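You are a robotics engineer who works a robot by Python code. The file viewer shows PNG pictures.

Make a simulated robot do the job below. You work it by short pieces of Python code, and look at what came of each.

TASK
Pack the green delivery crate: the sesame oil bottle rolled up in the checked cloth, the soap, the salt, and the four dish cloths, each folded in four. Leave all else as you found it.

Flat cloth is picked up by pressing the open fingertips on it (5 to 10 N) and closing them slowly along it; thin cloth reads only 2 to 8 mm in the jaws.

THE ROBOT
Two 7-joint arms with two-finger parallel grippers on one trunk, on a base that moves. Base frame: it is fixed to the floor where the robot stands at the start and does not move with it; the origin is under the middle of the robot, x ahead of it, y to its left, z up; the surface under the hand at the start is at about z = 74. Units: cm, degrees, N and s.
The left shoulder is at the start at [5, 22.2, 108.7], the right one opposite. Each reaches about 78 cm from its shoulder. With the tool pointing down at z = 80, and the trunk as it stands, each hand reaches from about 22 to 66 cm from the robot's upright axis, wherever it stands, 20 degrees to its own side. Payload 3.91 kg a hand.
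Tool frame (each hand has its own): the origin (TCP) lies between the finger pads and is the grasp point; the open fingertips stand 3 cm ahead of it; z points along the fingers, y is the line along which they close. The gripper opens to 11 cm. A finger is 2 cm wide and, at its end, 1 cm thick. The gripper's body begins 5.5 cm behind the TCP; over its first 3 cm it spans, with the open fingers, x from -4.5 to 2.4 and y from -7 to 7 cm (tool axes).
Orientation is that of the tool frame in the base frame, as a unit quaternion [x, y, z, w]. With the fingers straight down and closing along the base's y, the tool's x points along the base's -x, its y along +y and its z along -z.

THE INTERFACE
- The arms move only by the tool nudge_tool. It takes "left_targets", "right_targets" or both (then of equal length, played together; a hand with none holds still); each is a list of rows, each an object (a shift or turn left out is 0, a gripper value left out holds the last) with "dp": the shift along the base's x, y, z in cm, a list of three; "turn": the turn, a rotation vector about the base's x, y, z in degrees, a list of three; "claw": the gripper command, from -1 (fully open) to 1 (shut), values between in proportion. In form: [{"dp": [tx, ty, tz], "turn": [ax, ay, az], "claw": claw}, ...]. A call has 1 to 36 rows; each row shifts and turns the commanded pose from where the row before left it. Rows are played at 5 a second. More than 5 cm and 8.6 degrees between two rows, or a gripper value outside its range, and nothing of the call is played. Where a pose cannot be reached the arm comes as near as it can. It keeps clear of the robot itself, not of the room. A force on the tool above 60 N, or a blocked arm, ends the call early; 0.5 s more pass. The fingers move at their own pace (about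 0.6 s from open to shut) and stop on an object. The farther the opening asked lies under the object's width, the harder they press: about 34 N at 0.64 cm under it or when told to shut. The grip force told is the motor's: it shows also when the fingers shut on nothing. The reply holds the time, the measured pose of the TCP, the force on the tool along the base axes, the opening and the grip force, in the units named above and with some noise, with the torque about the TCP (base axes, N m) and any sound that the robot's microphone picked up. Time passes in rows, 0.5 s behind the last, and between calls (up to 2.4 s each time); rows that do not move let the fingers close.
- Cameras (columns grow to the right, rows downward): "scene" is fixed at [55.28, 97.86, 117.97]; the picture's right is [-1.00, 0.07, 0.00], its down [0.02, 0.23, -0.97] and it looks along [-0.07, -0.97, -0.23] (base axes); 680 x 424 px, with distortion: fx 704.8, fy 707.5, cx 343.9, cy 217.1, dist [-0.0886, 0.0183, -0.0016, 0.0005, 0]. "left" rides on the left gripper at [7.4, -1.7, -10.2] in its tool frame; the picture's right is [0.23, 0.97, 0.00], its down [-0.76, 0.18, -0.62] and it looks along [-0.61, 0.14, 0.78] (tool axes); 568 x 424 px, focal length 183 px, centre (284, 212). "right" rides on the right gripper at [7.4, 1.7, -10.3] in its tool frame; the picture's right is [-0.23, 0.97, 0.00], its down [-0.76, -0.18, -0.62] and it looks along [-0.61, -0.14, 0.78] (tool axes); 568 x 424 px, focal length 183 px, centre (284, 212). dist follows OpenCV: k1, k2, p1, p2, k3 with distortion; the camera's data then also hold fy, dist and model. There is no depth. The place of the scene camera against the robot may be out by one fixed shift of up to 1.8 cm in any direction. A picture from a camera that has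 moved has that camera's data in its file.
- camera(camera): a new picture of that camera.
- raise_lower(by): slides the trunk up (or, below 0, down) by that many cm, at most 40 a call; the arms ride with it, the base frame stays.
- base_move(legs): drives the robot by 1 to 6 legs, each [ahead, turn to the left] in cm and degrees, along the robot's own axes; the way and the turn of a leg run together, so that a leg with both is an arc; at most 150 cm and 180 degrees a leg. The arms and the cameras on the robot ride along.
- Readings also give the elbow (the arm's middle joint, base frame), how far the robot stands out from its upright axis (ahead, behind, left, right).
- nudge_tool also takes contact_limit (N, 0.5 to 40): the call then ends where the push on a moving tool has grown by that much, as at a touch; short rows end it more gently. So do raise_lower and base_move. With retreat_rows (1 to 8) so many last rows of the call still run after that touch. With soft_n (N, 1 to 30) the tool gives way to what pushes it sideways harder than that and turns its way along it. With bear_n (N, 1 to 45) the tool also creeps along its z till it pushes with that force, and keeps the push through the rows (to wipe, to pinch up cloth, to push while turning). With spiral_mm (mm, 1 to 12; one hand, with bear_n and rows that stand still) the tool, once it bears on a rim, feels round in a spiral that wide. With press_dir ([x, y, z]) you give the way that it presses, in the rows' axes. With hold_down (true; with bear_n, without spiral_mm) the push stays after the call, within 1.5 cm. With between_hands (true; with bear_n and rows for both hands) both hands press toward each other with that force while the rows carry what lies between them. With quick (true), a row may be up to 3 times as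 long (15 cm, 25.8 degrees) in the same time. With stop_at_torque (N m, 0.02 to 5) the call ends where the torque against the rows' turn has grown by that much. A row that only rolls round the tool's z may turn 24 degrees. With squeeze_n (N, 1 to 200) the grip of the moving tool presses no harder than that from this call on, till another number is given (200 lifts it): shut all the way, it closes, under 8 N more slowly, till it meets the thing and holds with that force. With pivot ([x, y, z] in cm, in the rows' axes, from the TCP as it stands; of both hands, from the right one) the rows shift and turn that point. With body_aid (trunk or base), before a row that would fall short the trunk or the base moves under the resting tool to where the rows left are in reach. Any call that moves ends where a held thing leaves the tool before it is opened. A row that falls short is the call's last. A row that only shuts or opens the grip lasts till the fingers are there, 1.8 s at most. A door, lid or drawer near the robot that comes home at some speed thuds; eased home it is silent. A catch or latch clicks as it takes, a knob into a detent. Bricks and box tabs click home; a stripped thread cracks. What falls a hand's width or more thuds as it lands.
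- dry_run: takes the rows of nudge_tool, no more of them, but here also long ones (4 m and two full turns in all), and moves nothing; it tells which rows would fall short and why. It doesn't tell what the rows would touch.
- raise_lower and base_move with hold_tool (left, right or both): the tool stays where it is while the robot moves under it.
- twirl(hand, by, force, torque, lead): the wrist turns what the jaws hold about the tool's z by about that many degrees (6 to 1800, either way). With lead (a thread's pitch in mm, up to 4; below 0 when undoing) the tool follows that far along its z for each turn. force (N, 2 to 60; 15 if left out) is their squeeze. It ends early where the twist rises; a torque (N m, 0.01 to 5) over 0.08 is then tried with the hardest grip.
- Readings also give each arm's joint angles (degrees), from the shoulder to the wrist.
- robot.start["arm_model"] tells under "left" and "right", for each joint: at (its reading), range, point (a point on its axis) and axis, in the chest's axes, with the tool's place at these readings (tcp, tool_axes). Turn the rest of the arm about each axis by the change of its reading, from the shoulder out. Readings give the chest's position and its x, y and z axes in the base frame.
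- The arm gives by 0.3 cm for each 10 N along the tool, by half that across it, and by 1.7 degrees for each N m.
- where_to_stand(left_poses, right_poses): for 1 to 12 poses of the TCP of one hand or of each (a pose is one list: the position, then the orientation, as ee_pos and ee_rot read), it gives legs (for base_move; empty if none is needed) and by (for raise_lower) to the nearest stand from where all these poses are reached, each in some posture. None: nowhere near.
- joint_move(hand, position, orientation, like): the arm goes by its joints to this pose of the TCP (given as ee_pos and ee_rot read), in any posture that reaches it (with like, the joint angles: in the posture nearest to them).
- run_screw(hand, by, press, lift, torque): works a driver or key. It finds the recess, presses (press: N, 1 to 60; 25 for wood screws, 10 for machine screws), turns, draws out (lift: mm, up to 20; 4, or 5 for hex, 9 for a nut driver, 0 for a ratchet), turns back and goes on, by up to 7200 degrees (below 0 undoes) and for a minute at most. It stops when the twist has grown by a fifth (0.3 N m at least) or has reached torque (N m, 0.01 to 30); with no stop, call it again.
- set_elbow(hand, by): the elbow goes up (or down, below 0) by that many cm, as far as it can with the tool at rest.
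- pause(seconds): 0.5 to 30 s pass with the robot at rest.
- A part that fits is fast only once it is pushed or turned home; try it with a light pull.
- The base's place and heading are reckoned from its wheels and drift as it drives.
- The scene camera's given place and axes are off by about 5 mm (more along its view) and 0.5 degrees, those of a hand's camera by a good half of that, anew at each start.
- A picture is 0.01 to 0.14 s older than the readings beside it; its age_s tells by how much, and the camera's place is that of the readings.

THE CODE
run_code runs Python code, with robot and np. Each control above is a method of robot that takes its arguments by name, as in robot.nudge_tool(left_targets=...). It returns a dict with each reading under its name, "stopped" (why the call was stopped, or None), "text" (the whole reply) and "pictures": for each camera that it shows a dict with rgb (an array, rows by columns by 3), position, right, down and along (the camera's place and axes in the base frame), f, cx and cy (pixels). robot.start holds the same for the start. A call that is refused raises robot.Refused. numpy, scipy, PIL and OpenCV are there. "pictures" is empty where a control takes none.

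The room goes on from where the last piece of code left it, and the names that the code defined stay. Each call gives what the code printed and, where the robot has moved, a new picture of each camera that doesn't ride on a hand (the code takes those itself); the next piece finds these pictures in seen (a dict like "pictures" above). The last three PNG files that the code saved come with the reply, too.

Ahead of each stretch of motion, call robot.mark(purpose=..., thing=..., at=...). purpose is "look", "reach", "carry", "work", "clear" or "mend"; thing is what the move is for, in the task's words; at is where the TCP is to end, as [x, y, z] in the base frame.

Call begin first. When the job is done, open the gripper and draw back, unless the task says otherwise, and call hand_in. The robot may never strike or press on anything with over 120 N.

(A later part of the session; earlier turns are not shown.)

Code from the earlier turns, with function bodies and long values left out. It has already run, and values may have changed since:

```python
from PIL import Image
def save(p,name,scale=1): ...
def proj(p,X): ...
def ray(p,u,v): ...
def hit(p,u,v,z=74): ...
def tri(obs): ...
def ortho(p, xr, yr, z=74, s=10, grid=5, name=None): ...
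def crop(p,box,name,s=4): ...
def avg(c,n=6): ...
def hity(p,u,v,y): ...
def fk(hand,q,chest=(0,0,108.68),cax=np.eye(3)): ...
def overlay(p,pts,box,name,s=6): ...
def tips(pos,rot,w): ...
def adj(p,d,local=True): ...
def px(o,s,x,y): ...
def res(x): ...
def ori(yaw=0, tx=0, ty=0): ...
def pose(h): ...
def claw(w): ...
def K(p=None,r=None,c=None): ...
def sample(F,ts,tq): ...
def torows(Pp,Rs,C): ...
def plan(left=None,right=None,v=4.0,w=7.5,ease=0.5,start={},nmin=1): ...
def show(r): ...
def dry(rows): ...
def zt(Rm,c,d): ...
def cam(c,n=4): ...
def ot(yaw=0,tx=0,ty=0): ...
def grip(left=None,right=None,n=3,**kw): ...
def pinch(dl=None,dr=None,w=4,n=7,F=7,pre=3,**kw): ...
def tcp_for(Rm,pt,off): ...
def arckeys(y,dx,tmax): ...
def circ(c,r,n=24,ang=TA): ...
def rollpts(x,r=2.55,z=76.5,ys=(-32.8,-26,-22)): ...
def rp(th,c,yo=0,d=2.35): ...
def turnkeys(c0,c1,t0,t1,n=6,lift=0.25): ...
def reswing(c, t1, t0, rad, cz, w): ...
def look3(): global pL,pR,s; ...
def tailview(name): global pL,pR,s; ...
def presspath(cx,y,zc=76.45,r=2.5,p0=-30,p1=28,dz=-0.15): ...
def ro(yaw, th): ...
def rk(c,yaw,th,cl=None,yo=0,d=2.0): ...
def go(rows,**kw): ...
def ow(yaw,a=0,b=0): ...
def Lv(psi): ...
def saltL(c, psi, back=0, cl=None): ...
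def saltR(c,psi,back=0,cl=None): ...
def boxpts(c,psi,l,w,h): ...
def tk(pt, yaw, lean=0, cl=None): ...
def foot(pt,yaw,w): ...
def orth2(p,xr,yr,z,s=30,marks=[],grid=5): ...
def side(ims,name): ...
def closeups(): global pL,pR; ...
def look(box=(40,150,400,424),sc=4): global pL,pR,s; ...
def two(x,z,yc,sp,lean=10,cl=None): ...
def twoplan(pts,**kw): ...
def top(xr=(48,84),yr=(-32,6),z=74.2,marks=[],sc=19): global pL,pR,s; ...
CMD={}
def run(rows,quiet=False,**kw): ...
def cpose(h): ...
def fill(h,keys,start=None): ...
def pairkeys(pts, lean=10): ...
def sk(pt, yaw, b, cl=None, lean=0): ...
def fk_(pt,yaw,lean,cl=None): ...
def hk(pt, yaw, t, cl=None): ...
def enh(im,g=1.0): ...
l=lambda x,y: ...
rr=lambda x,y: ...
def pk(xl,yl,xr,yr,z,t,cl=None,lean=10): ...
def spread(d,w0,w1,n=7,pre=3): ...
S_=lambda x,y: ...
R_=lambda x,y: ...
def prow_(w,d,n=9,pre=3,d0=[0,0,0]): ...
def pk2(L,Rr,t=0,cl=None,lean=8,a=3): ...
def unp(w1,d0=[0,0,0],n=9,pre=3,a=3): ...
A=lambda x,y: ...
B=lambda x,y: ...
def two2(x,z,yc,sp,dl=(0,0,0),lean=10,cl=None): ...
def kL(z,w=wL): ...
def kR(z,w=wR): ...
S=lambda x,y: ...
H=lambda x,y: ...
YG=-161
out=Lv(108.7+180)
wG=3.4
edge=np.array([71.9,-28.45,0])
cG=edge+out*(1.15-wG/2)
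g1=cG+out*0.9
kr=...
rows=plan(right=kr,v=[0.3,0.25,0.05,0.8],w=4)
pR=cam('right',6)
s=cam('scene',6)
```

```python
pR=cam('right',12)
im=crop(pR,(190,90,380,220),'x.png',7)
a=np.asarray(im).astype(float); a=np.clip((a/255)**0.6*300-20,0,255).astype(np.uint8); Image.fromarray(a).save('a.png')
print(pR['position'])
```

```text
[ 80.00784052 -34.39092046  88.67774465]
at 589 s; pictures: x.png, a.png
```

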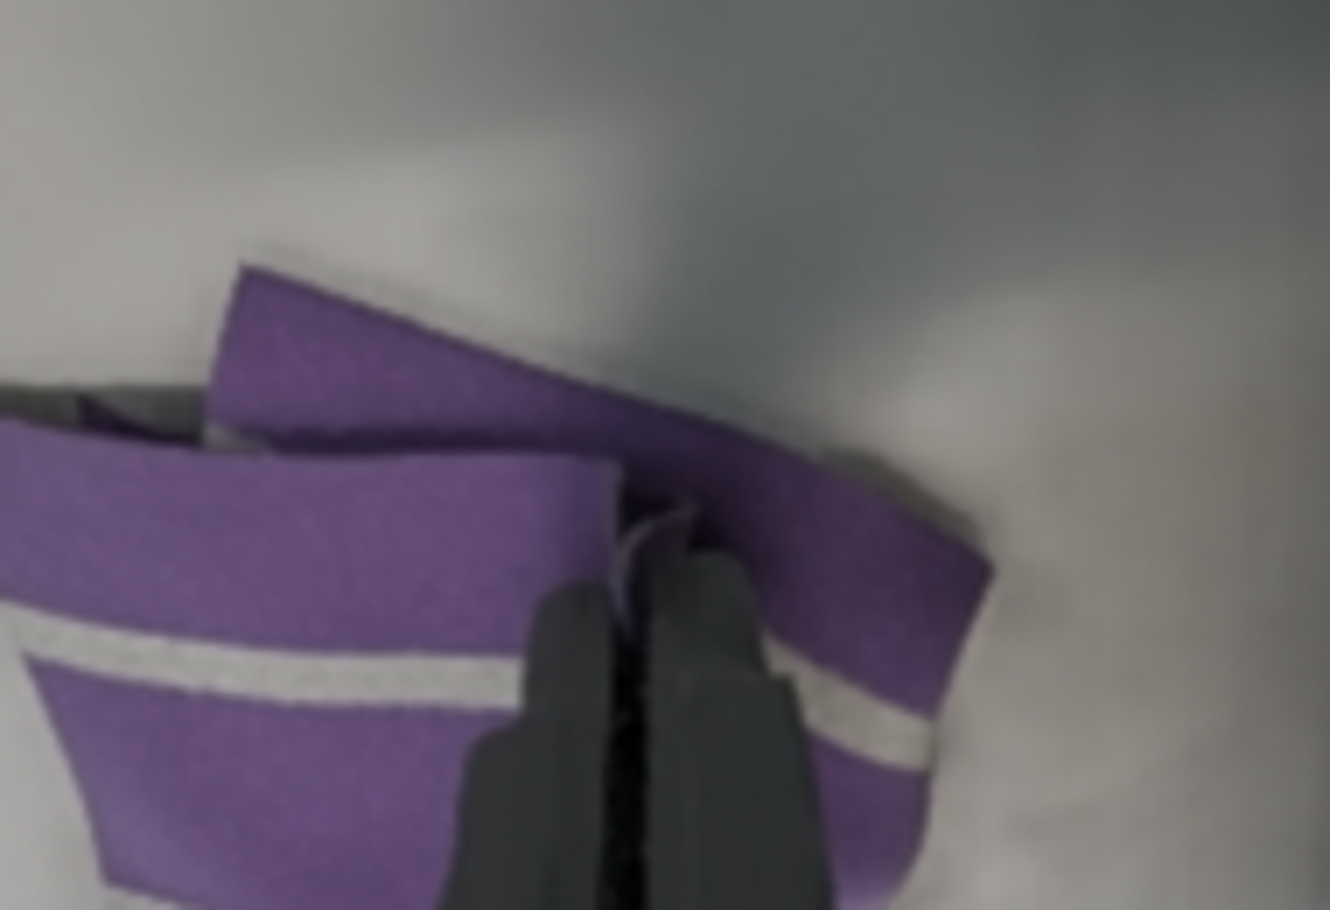

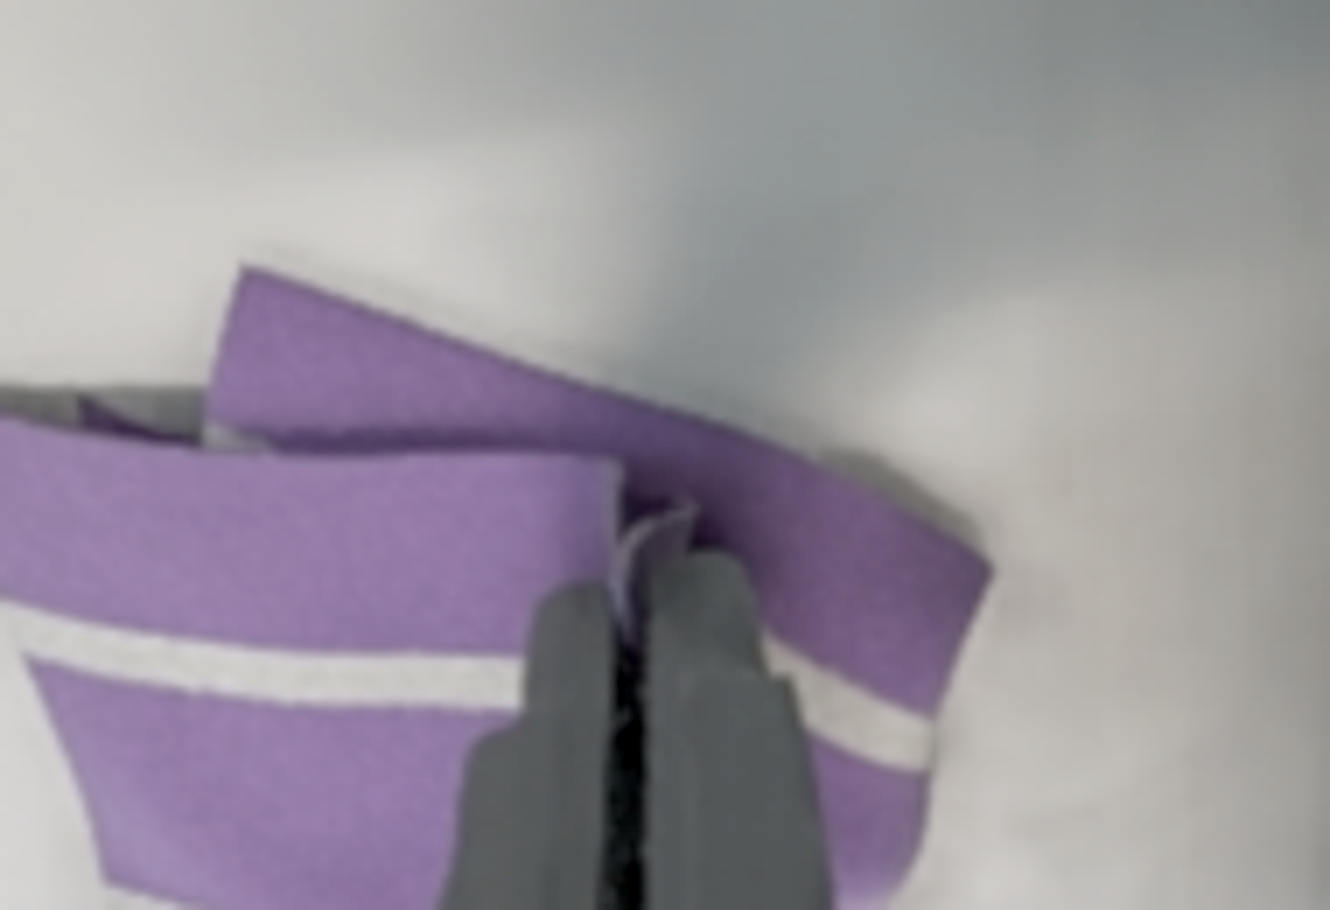

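```python
YA=-180
kr=[hk([72.3,-31.6,76.3],YA+3,-9,claw(2.6)),hk([71.6,-32.8,76.3],YA,-8,claw(5.5)),hk([71.4,-32.85,74.9],YA,-8,claw(5.5))]
rows=plan(right=kr,v=[0.35,0.6,0.7],w=4)
r=go(rows,contact_limit=8)
pR=cam('right',6);s=cam('scene',6)
crop(s,(160,240,300,340),'c.png',9);orth2(pR,(56,80),(-38,-14),74.6,36).save('a.png')
```

```text
8 rows: every row is in reach
t 590.8 stopped=None
 l p[48.0, 37.51, 91.65] z[ 0.   -0.17 -0.98] x[-0.   -0.98  0.17] F[1.5, 0.0, -0.7] w6.95 g0 q[114, 114, -104, 137, -82, 98, -65] el[21.3, 50.3, 104.2]
 r p[71.45, -33.29, 77.87] z[-0.01  0.14 -0.99] x[ 1.    0.   -0.01] F[-0.3, -1.9, 0.9] w5.51 g0 q[43, 56, -47, 89, -106, 88, 23] el[44.4, -45.8, 96.9]
 base [26.02, 0.07, 0.2] chest [25.9, 0.17, 108.9] 
 right joints allow a turn about the tool's z of: [150.0, -190.0]
at 591 s; pictures: scene, c.png, a.png
```

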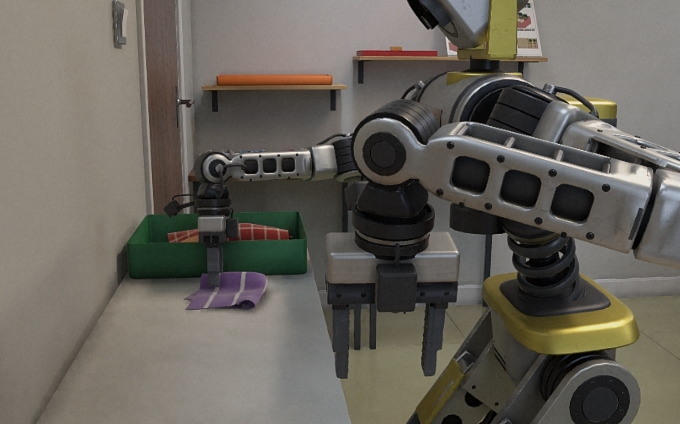

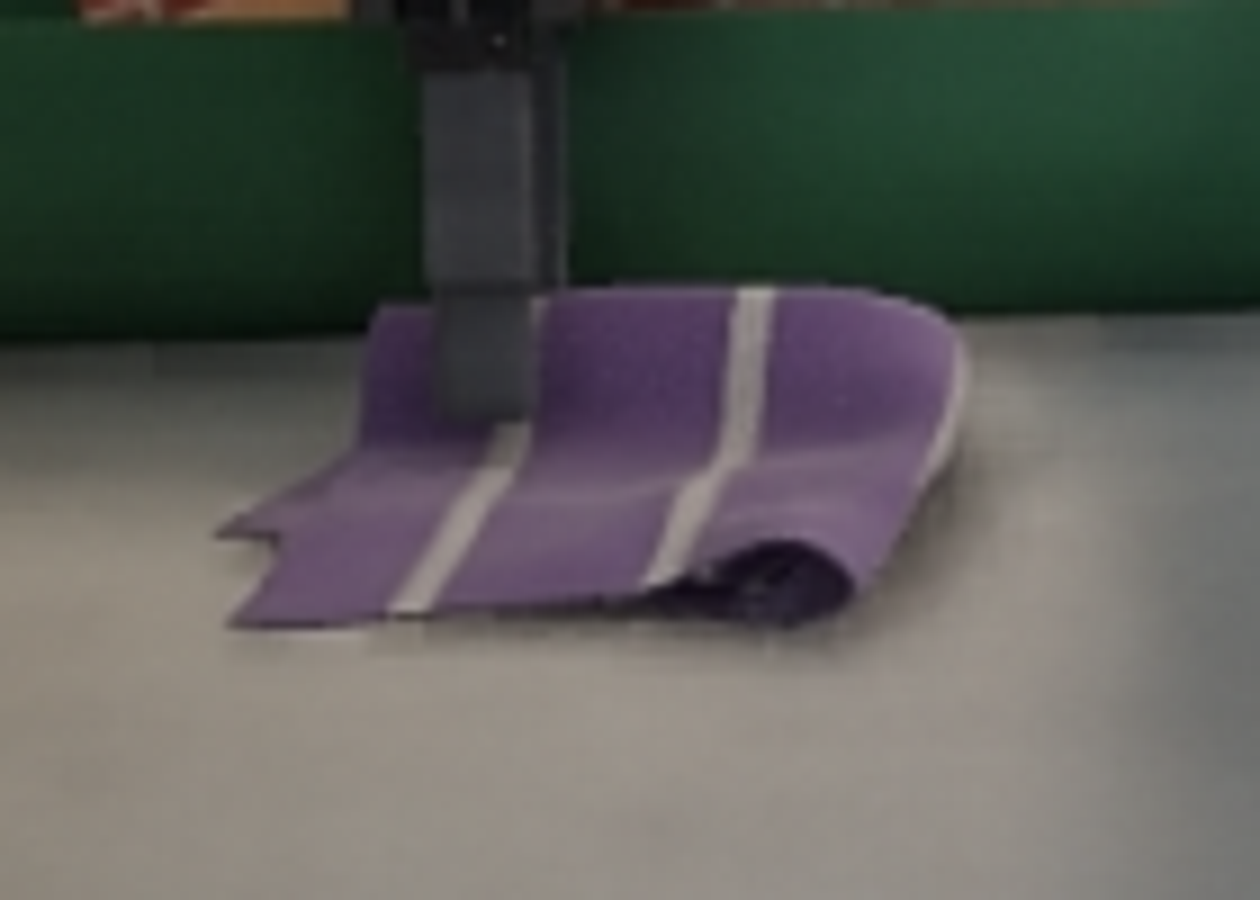

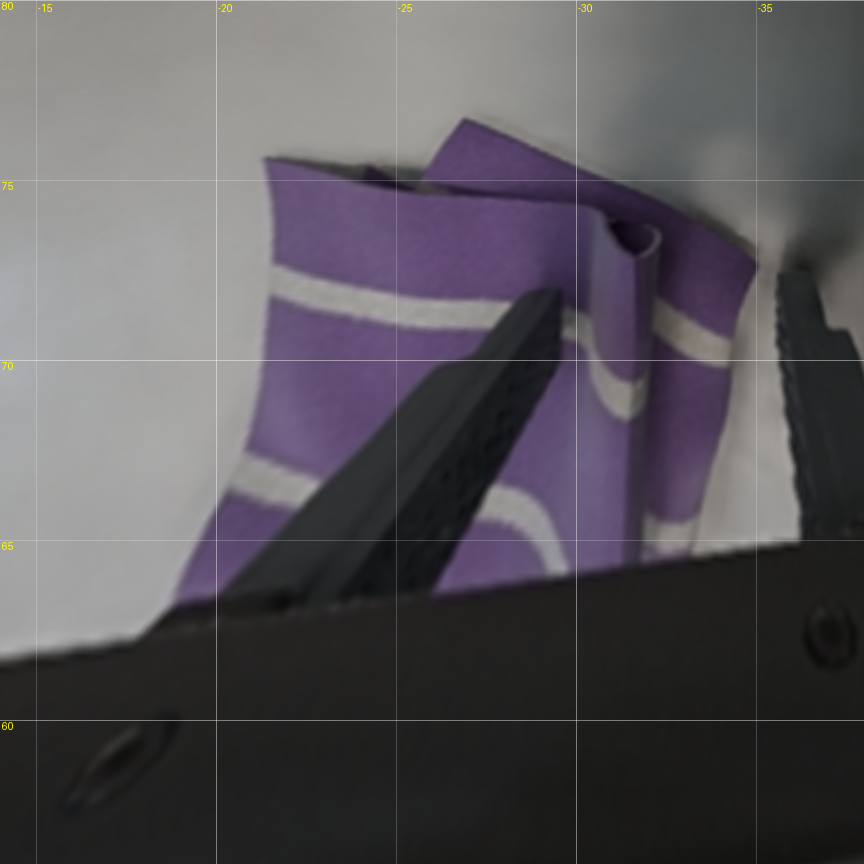

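```python
n=7
r=run({'right':[{'dp':[0,1.1/n,-0.1/n],'claw':claw(x)} for x in np.linspace(5.5,1.5,n+1)[1:]]},contact_limit=8)
pR=cam('right',6);s=cam('scene',6)
crop(s,(160,240,300,340),'c.png',9);orth2(pR,(56,80),(-38,-14),74.6,36).save('a.png')
```

```text
t 592.5 stopped=None
 l p[47.99, 37.51, 91.65] z[ 0.   -0.17 -0.98] x[-0.   -0.98  0.17] F[1.4, -0.1, -0.7] w6.95 g0 q[114, 114, -104, 137, -82, 98, -65] el[21.3, 50.3, 104.2]
 r p[71.42, -32.13, 77.85] z[-0.01  0.14 -0.99] x[ 1.    0.   -0.01] F[0.5, -1.7, 2.3] w1.33 g1 q[44, 55, -48, 90, -107, 89, 26] el[44.8, -45.5, 96.6]
 base [26.02, 0.07, 0.2] chest [25.9, 0.18, 108.9] 
 right joints allow a turn about the tool's z of: [150.0, -200.0]
at 592 s; pictures: scene, c.png, a.png
```

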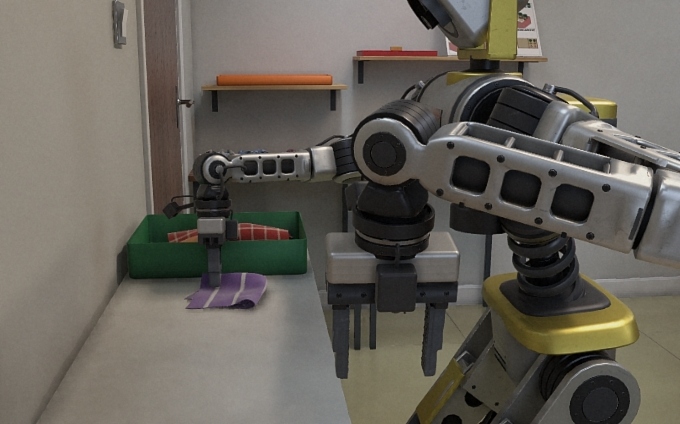

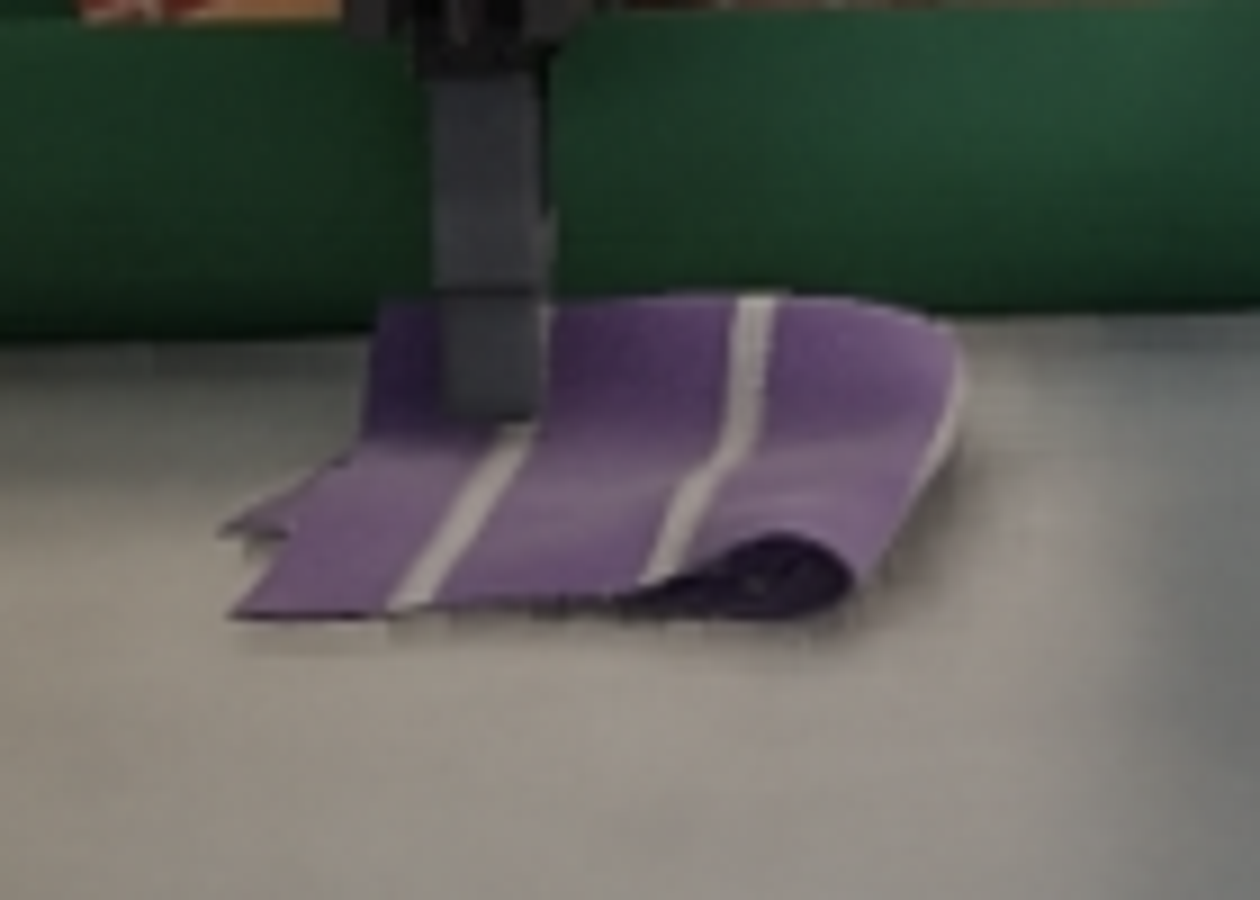

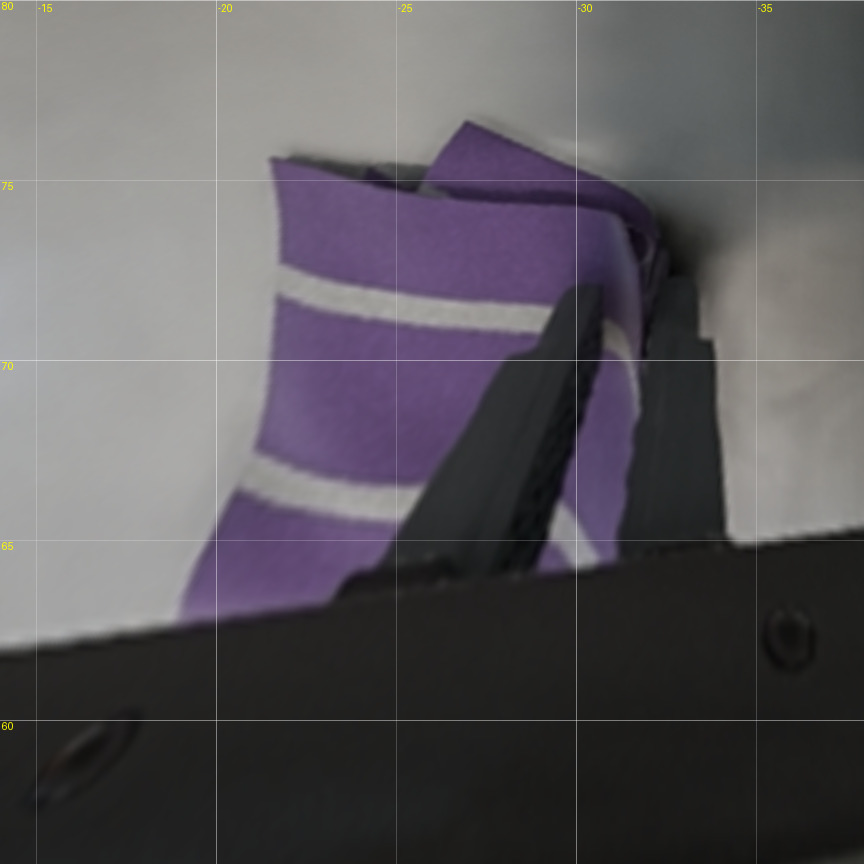

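```python
robot.mark(purpose="mend",thing="slide the short inner corner of the purple cloth up to the others",at=[76.1,-24.7,77.3])
kr=[hk([71.4,-32.1,75.2],YA,-8,claw(3.2)),hk([71.8,-31.6,78.4],YA,-6,claw(3.8)),hk([75,-26.5,78.6],YA+3,-2,claw(4.6)),hk([76,-24.8,76.3],YA+5,0,claw(4.8))]
rows=plan(right=kr,v=[0.3,1.4,2,1.3],w=5)
r=go(rows)
pR=cam('right',8);s=cam('scene',6)
crop(s,(160,240,300,340),'c.png',9);orth2(pR,(66,82),(-37,-17),74.3,55,foot([76.1,-24.75,74],YA+5,4.8)).save('a.png')
```

```text
11 rows: every row is in reach
t 595.1 stopped=None
 l p[48.0, 37.5, 91.65] z[ 0.   -0.17 -0.98] x[-0.   -0.98  0.17] F[1.6, -0.1, -0.9] w6.95 g0 q[114, 114, -104, 137, -82, 98, -65] el[21.3, 50.3, 104.2]
 r p[75.99, -24.82, 79.26] z[-0.    0.01 -1.  ] x[1.   0.08 0.  ] F[-1.2, -0.8, 0.9] w4.72 g0 q[55, 40, -55, 84, -117, 96, 30] el[51.3, -39.7, 96.0]
 base [26.02, 0.07, 0.2] chest [25.9, 0.17, 108.9] 
 right joints allow a turn about the tool's z of: [160.0, -200.0]
at 595 s; pictures: scene, c.png, a.png
```

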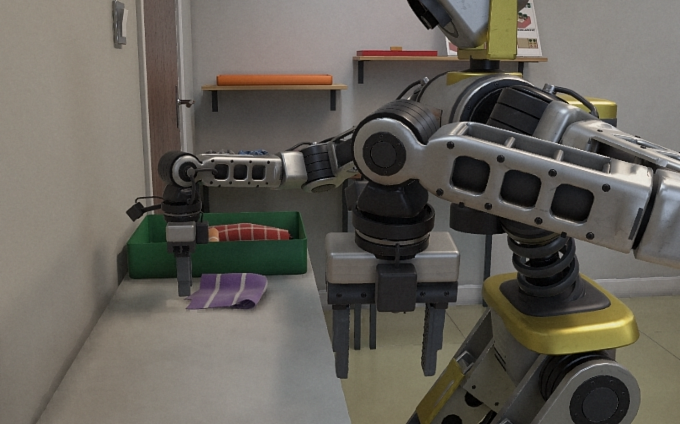

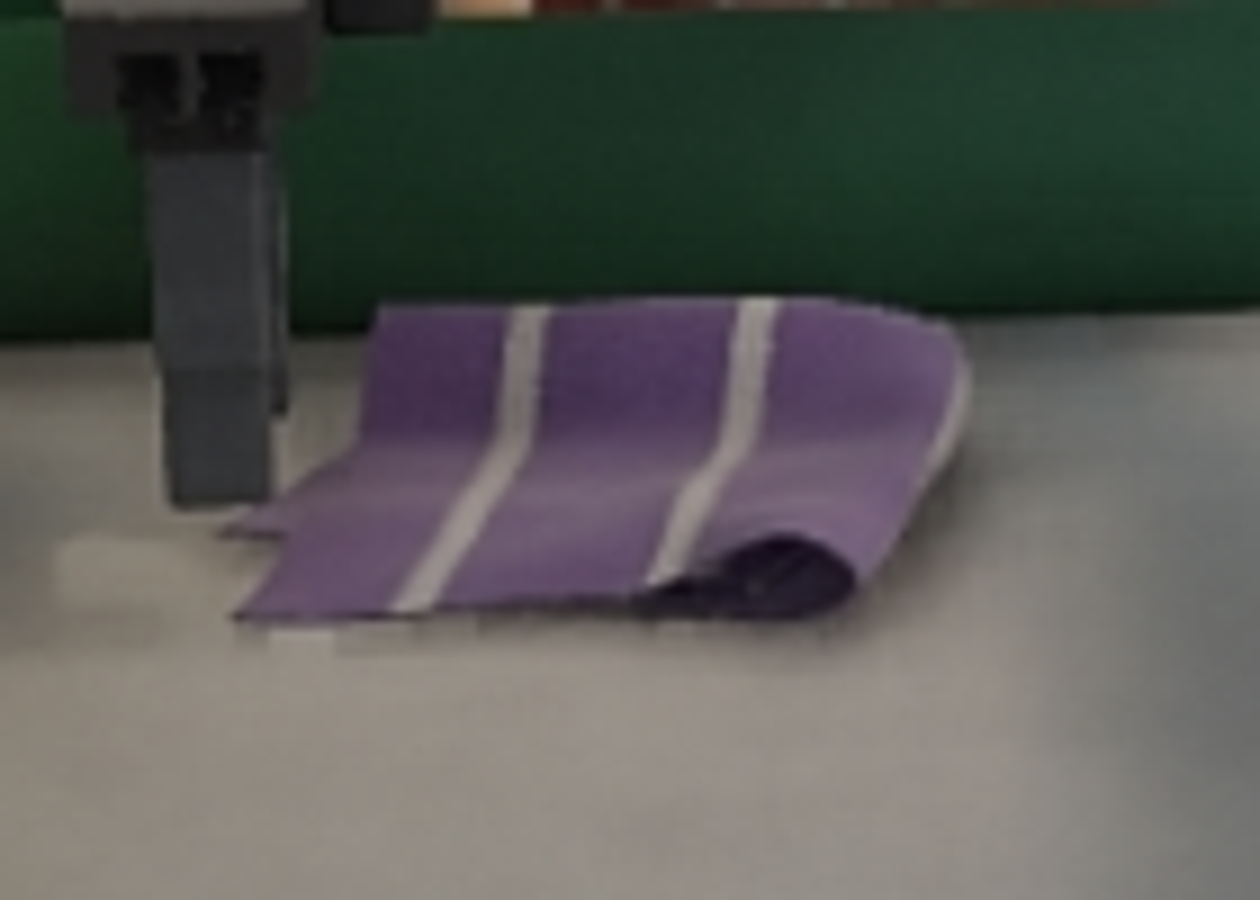

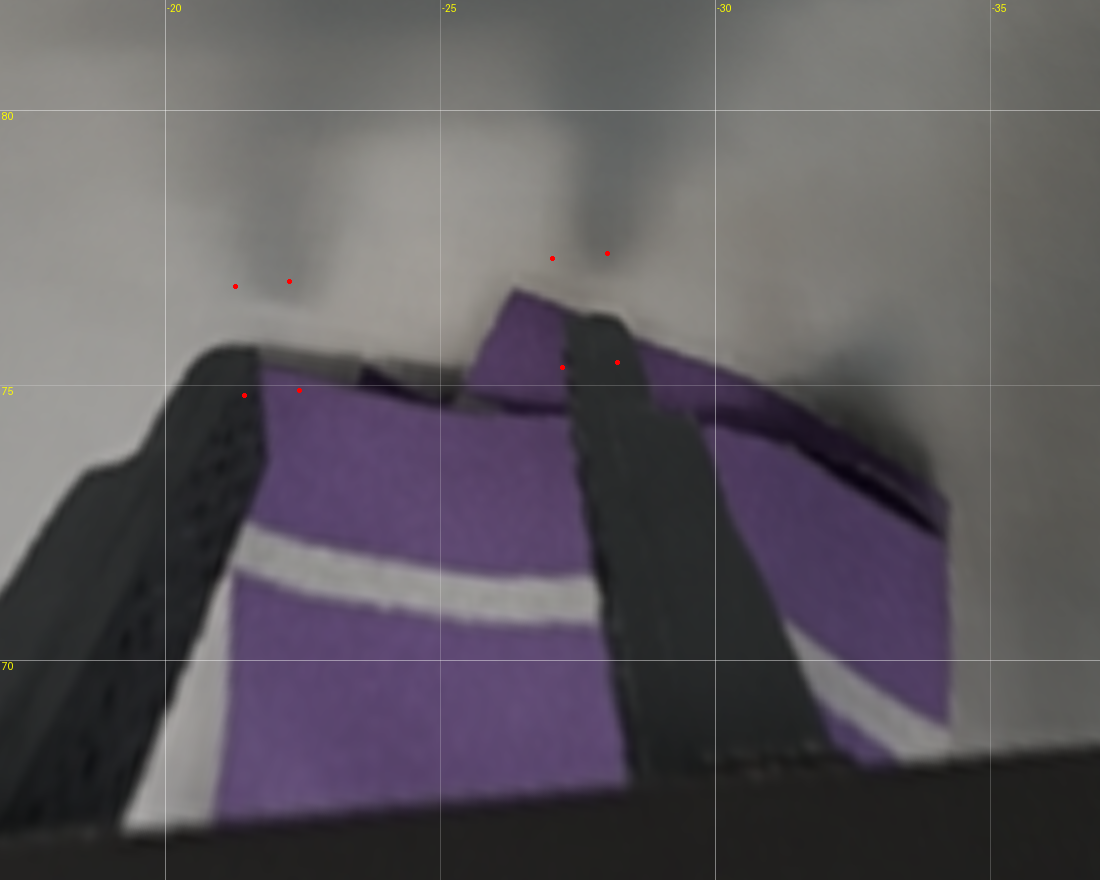

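```python
rows=plan(right=[hk([76.1,-24.3,74.4],YA+5,-0.4,claw(4.0))],v=0.9)
r=go(rows)
n=7
e=Lv(95)
r=run({'right':[{'dp':[0,0,-0.25],'claw':claw(4)}]+[{'claw':claw(4)}]*2+[{'dp':(1.5/n*e).tolist(),'claw':claw(x)} for x in np.linspace(4.0,1.1,n+1)[1:]]},bear_n=11)
p,o=pose('right'); CMD['right']=(p-[0,0,0.3],o)
pR=cam('right',8);s=cam('scene',6)
crop(s,(160,240,300,340),'c.png',9);orth2(pR,(62,82),(-37,-17),74.3,45).save('a.png')
```

```text
4 rows: every row is in reach
t 596.7 stopped=None
 l p[47.99, 37.51, 91.65] z[ 0.   -0.17 -0.98] x[-0.   -0.98  0.17] F[1.3, 0.0, -0.8] w6.95 g0 q[114, 114, -104, 137, -82, 98, -65] el[21.3, 50.3, 104.2]
 r p[76.1, -24.31, 77.41] z[-0.    0.01 -1.  ] x[1.   0.08 0.  ] F[-0.3, -0.2, -0.2] w3.89 g0 q[53, 38, -56, 82, -119, 94, 29] el[51.3, -39.1, 95.3]
 base [26.02, 0.07, 0.2] chest [25.9, 0.18, 108.9] 
 right joints allow a turn about the tool's z of: [170.0, -200.0]
t 599.2 stopped=None
 l p[47.94, 37.52, 91.66] z[ 0.01 -0.17 -0.98] x[-0.   -0.98  0.17] F[1.3, 0.1, 0.1] w6.95 g0 q[114, 114, -104, 137, -82, 98, -65] el[21.3, 50.3, 104.2]
 r p[76.1, -22.92, 77.15] z[ 0.01 -0.   -1.  ] x[1.   0.09 0.01] F[-0.9, -3.6, 13.0] w1.01 g0 q[54, 37, -57, 82, -120, 94, 31] el[51.7, -38.39, 95.0]
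 base [26.02, 0.06, 0.2] chest [25.82, 0.2, 108.9] 
 right joints allow a turn about the tool's z of: [160.0, -210.0]
at 599 s; pictures: scene, c.png, a.png
```

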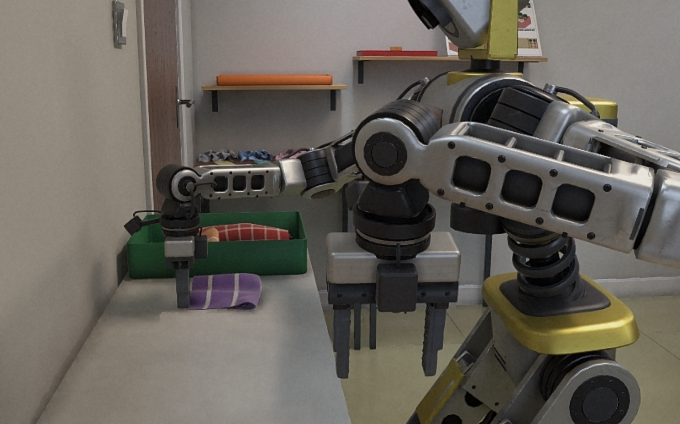

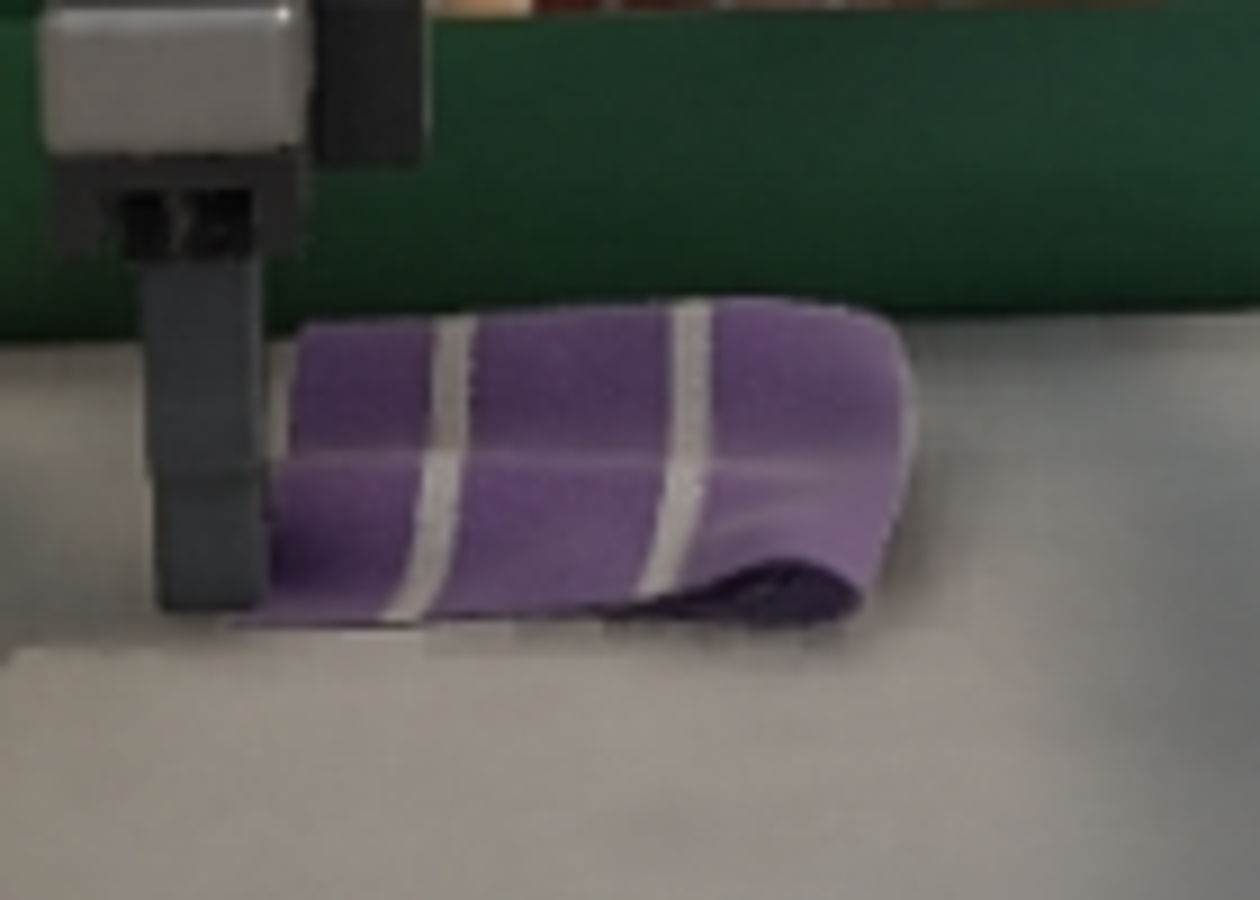

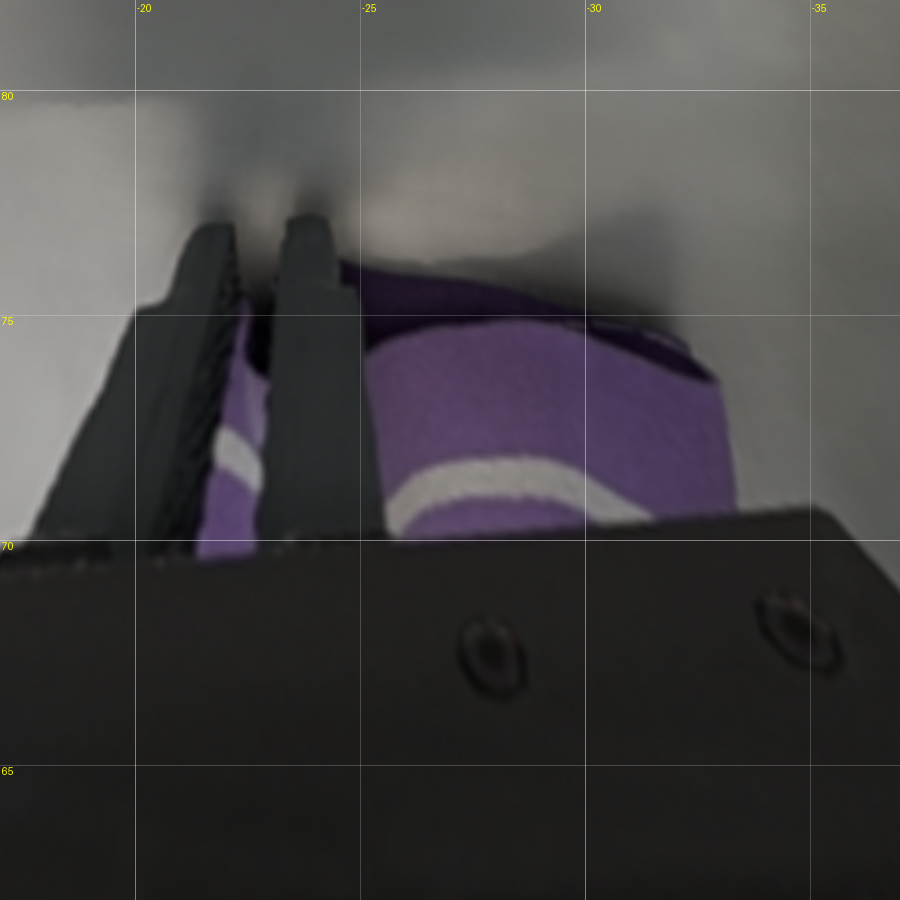

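```python
robot.mark(purpose="mend",thing="draw the purple packet sideways to roll out its tucked edge",at=[75.3,-16,77.2])
n=9
r=run({'right':[{}]+[{'dp':[-0.8/n,7.0/n,0],'turn':[0,0,20/n]}]*n},bear_n=8)
p,o=pose('right'); CMD['right']=(p-[0,0,0.25],o)
pR=cam('right',8);s=cam('scene',6)
crop(s,(160,250,300,350),'c.png',9);orth2(pR,(62,82),(-34,-12),74.3,45).save('a.png')
```

```text
t 601.7 stopped=None
 l p[47.95, 37.51, 91.67] z[ 0.01 -0.17 -0.98] x[-0.   -0.98  0.17] F[1.3, 0.0, 0.1] w6.95 g0 q[114, 114, -104, 137, -82, 98, -65] el[21.3, 50.3, 104.2]
 r p[75.19, -15.83, 77.17] z[ 0.  0. -1.] x[0.91 0.42 0.  ] F[-1.1, -2.1, 9.3] w1.04 g0 q[56, 30, -62, 83, -120, 95, 20] el[53.7, -35.1, 94.7]
 base [26.02, 0.07, 0.2] chest [25.84, 0.19, 108.9] 
 right joints allow a turn about the tool's z of: [170.0, -190.0]
at 602 s; pictures: scene, c.png, a.png
```

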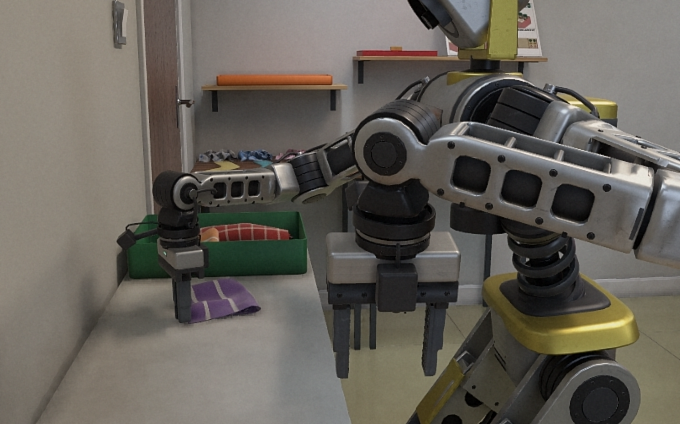

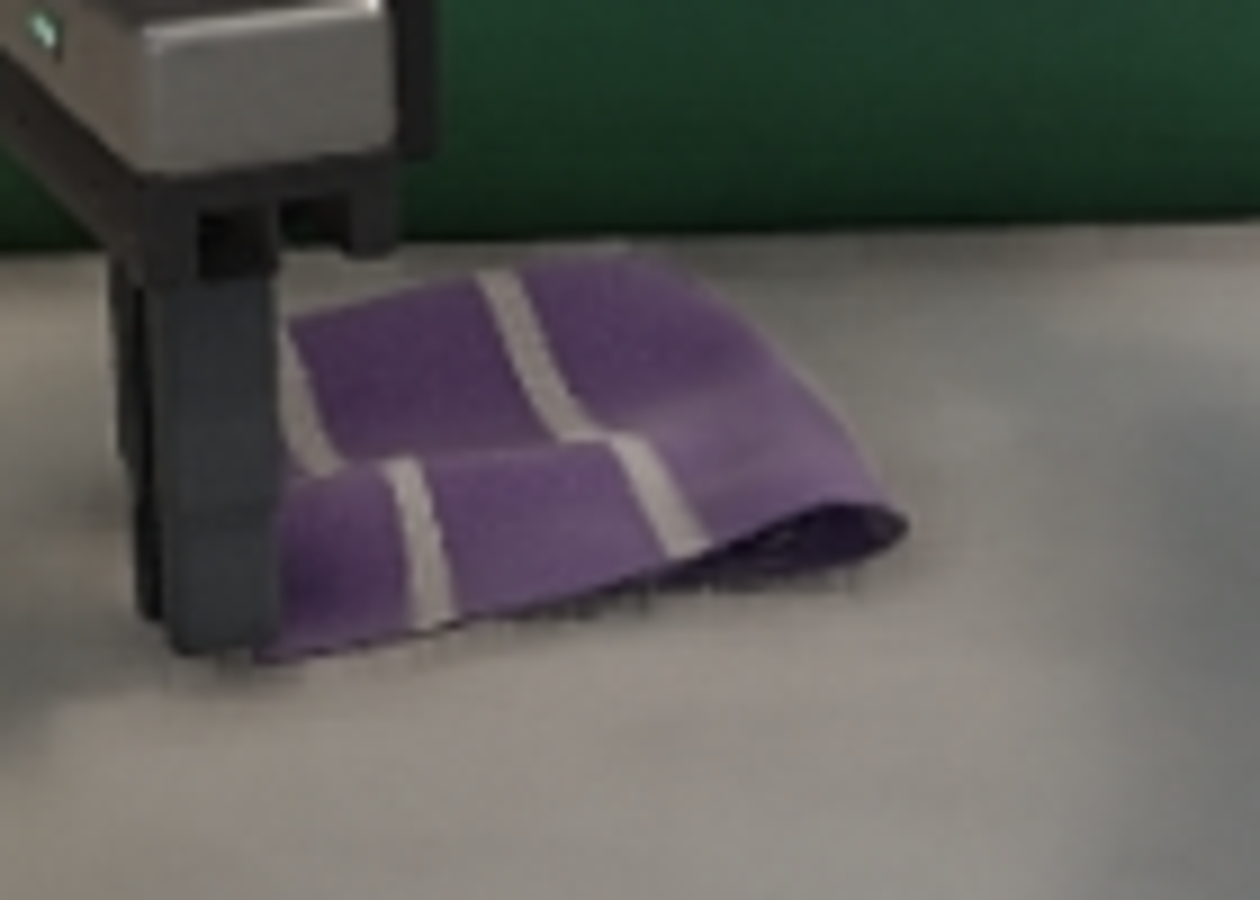

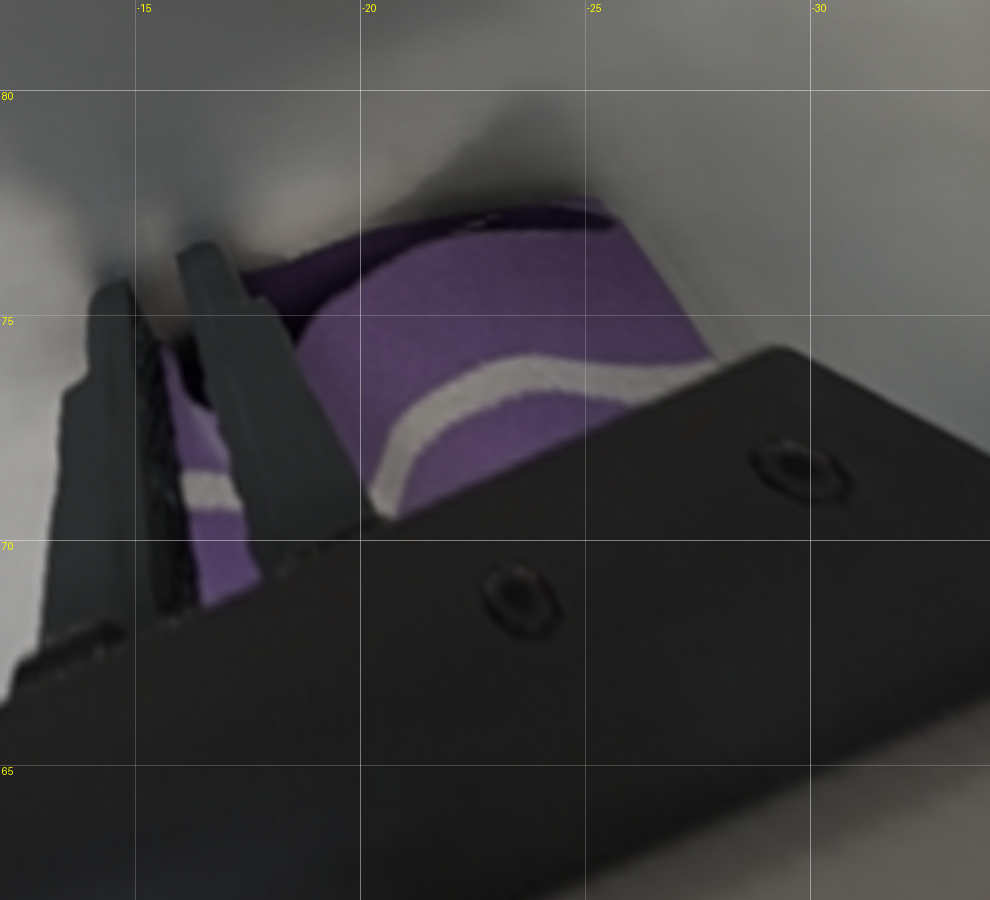

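```python
robot.mark(purpose="look",thing="open end of the purple packet",at=[78,-19,81.5])
rows=plan(right=[hk([75.4,-15.8,75.6],-155,0,claw(1.6)),hk([77.5,-18.5,78.5],-158,0,claw(7))],v=[0.7,1.3])
r=go(rows)
pR=cam('right',12);s=cam('scene',8)
crop(s,(160,250,300,350),'c.png',9);orth2(pR,(60,82),(-34,-12),74.3,42).save('a.png')
im=crop(pR,(190,130,400,250),'x.png',6)
a=np.asarray(im).astype(float); a=np.clip((a/255)**0.55*300-30,0,255).astype(np.uint8); Image.fromarray(a).save('b.png')
```

```text
7 rows: every row is in reach
t 603.7 stopped=None
 l p[47.99, 37.5, 91.66] z[ 0.   -0.17 -0.98] x[-0.   -0.98  0.17] F[1.1, 0.5, 0.0] w6.95 g0 q[114, 114, -104, 137, -82, 98, -65] el[21.3, 50.3, 104.2]
 r p[77.46, -18.5, 81.42] z[-0.  0. -1.] x[ 0.93  0.38 -0.  ] F[-0.8, 0.7, -0.9] w7.02 g0 q[61, 31, -60, 80, -117, 99, 18] el[54.6, -35.8, 97.0]
 base [26.02, 0.07, 0.2] chest [25.89, 0.18, 108.9] 
 right joints allow a turn about the tool's z of: [170.0, -190.0]
at 604 s; pictures: scene, a.png, x.png, b.png
```

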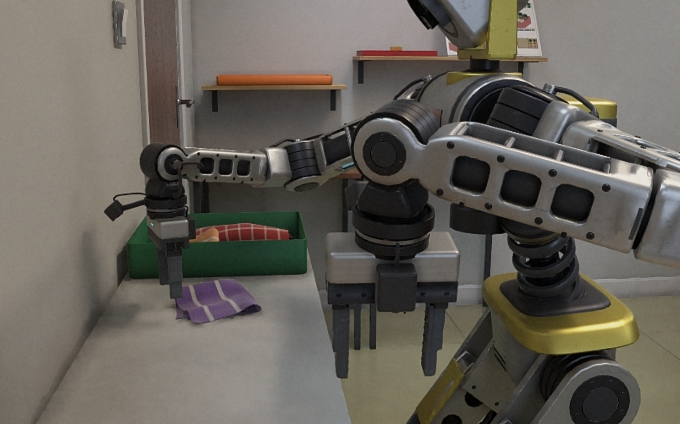

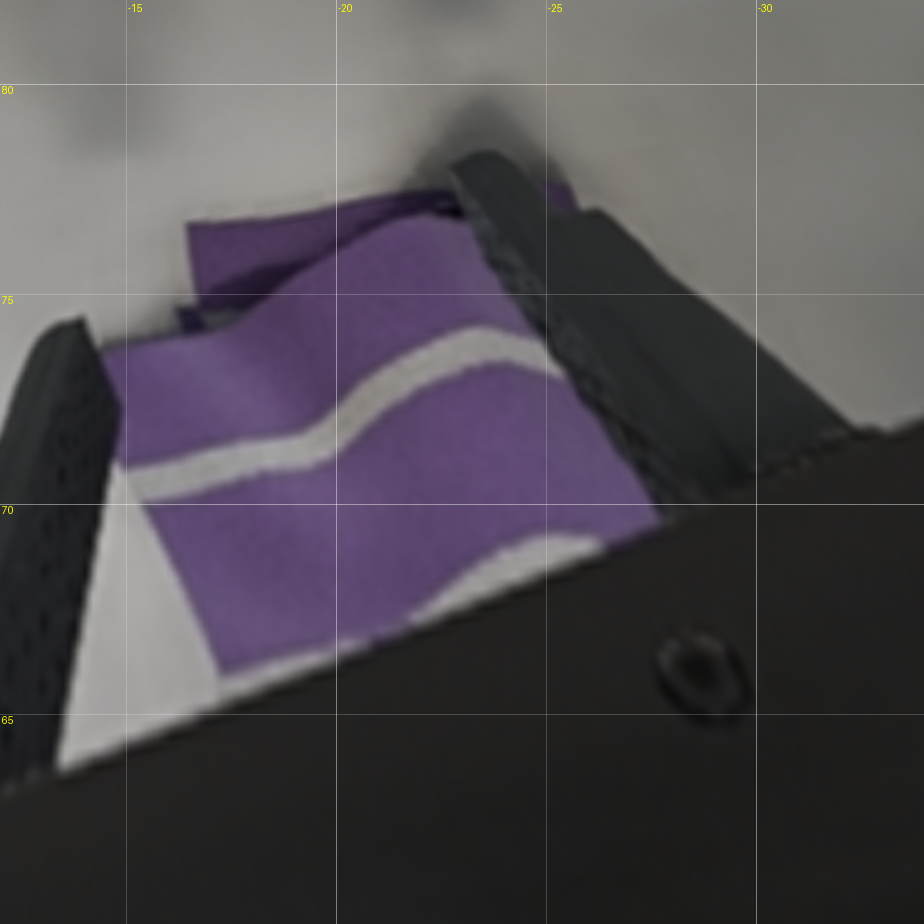

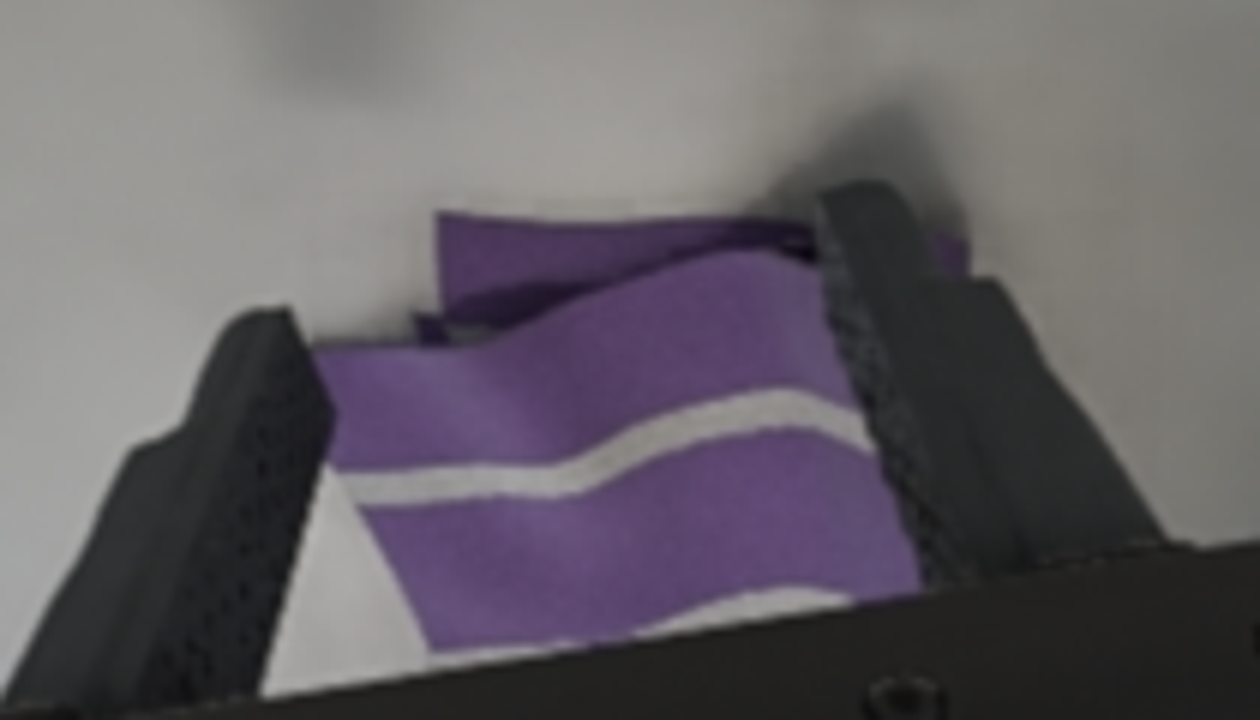

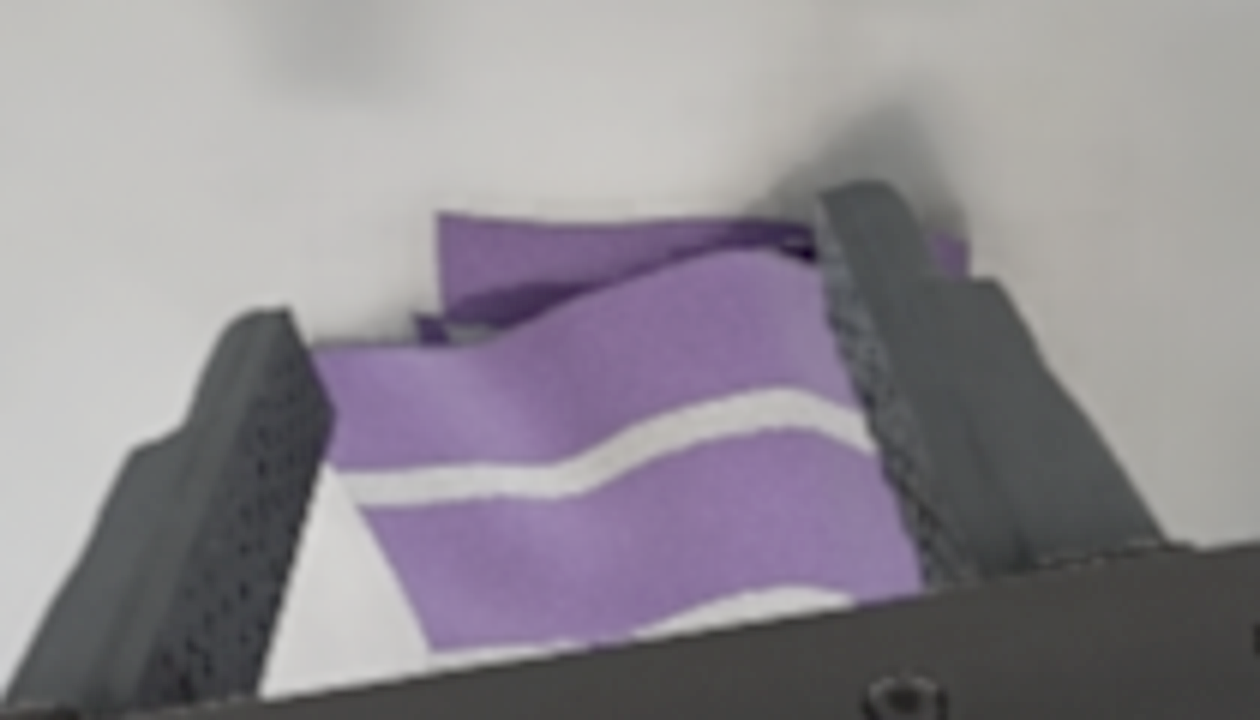

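```python
crop(s,(160,250,300,350),'c.png',9)
S=lambda x,y:(s,*px((160,250),9,x,y))
for X in ([73.6,-14,74.5],[76.7,-16.5,74.2]): print((proj(s,X)-[160,250]+.5)*9)
```

```text
[272.07016001 644.55681507]
[125.5168815  613.68431958]
at 604 s; pictures: c.png
```

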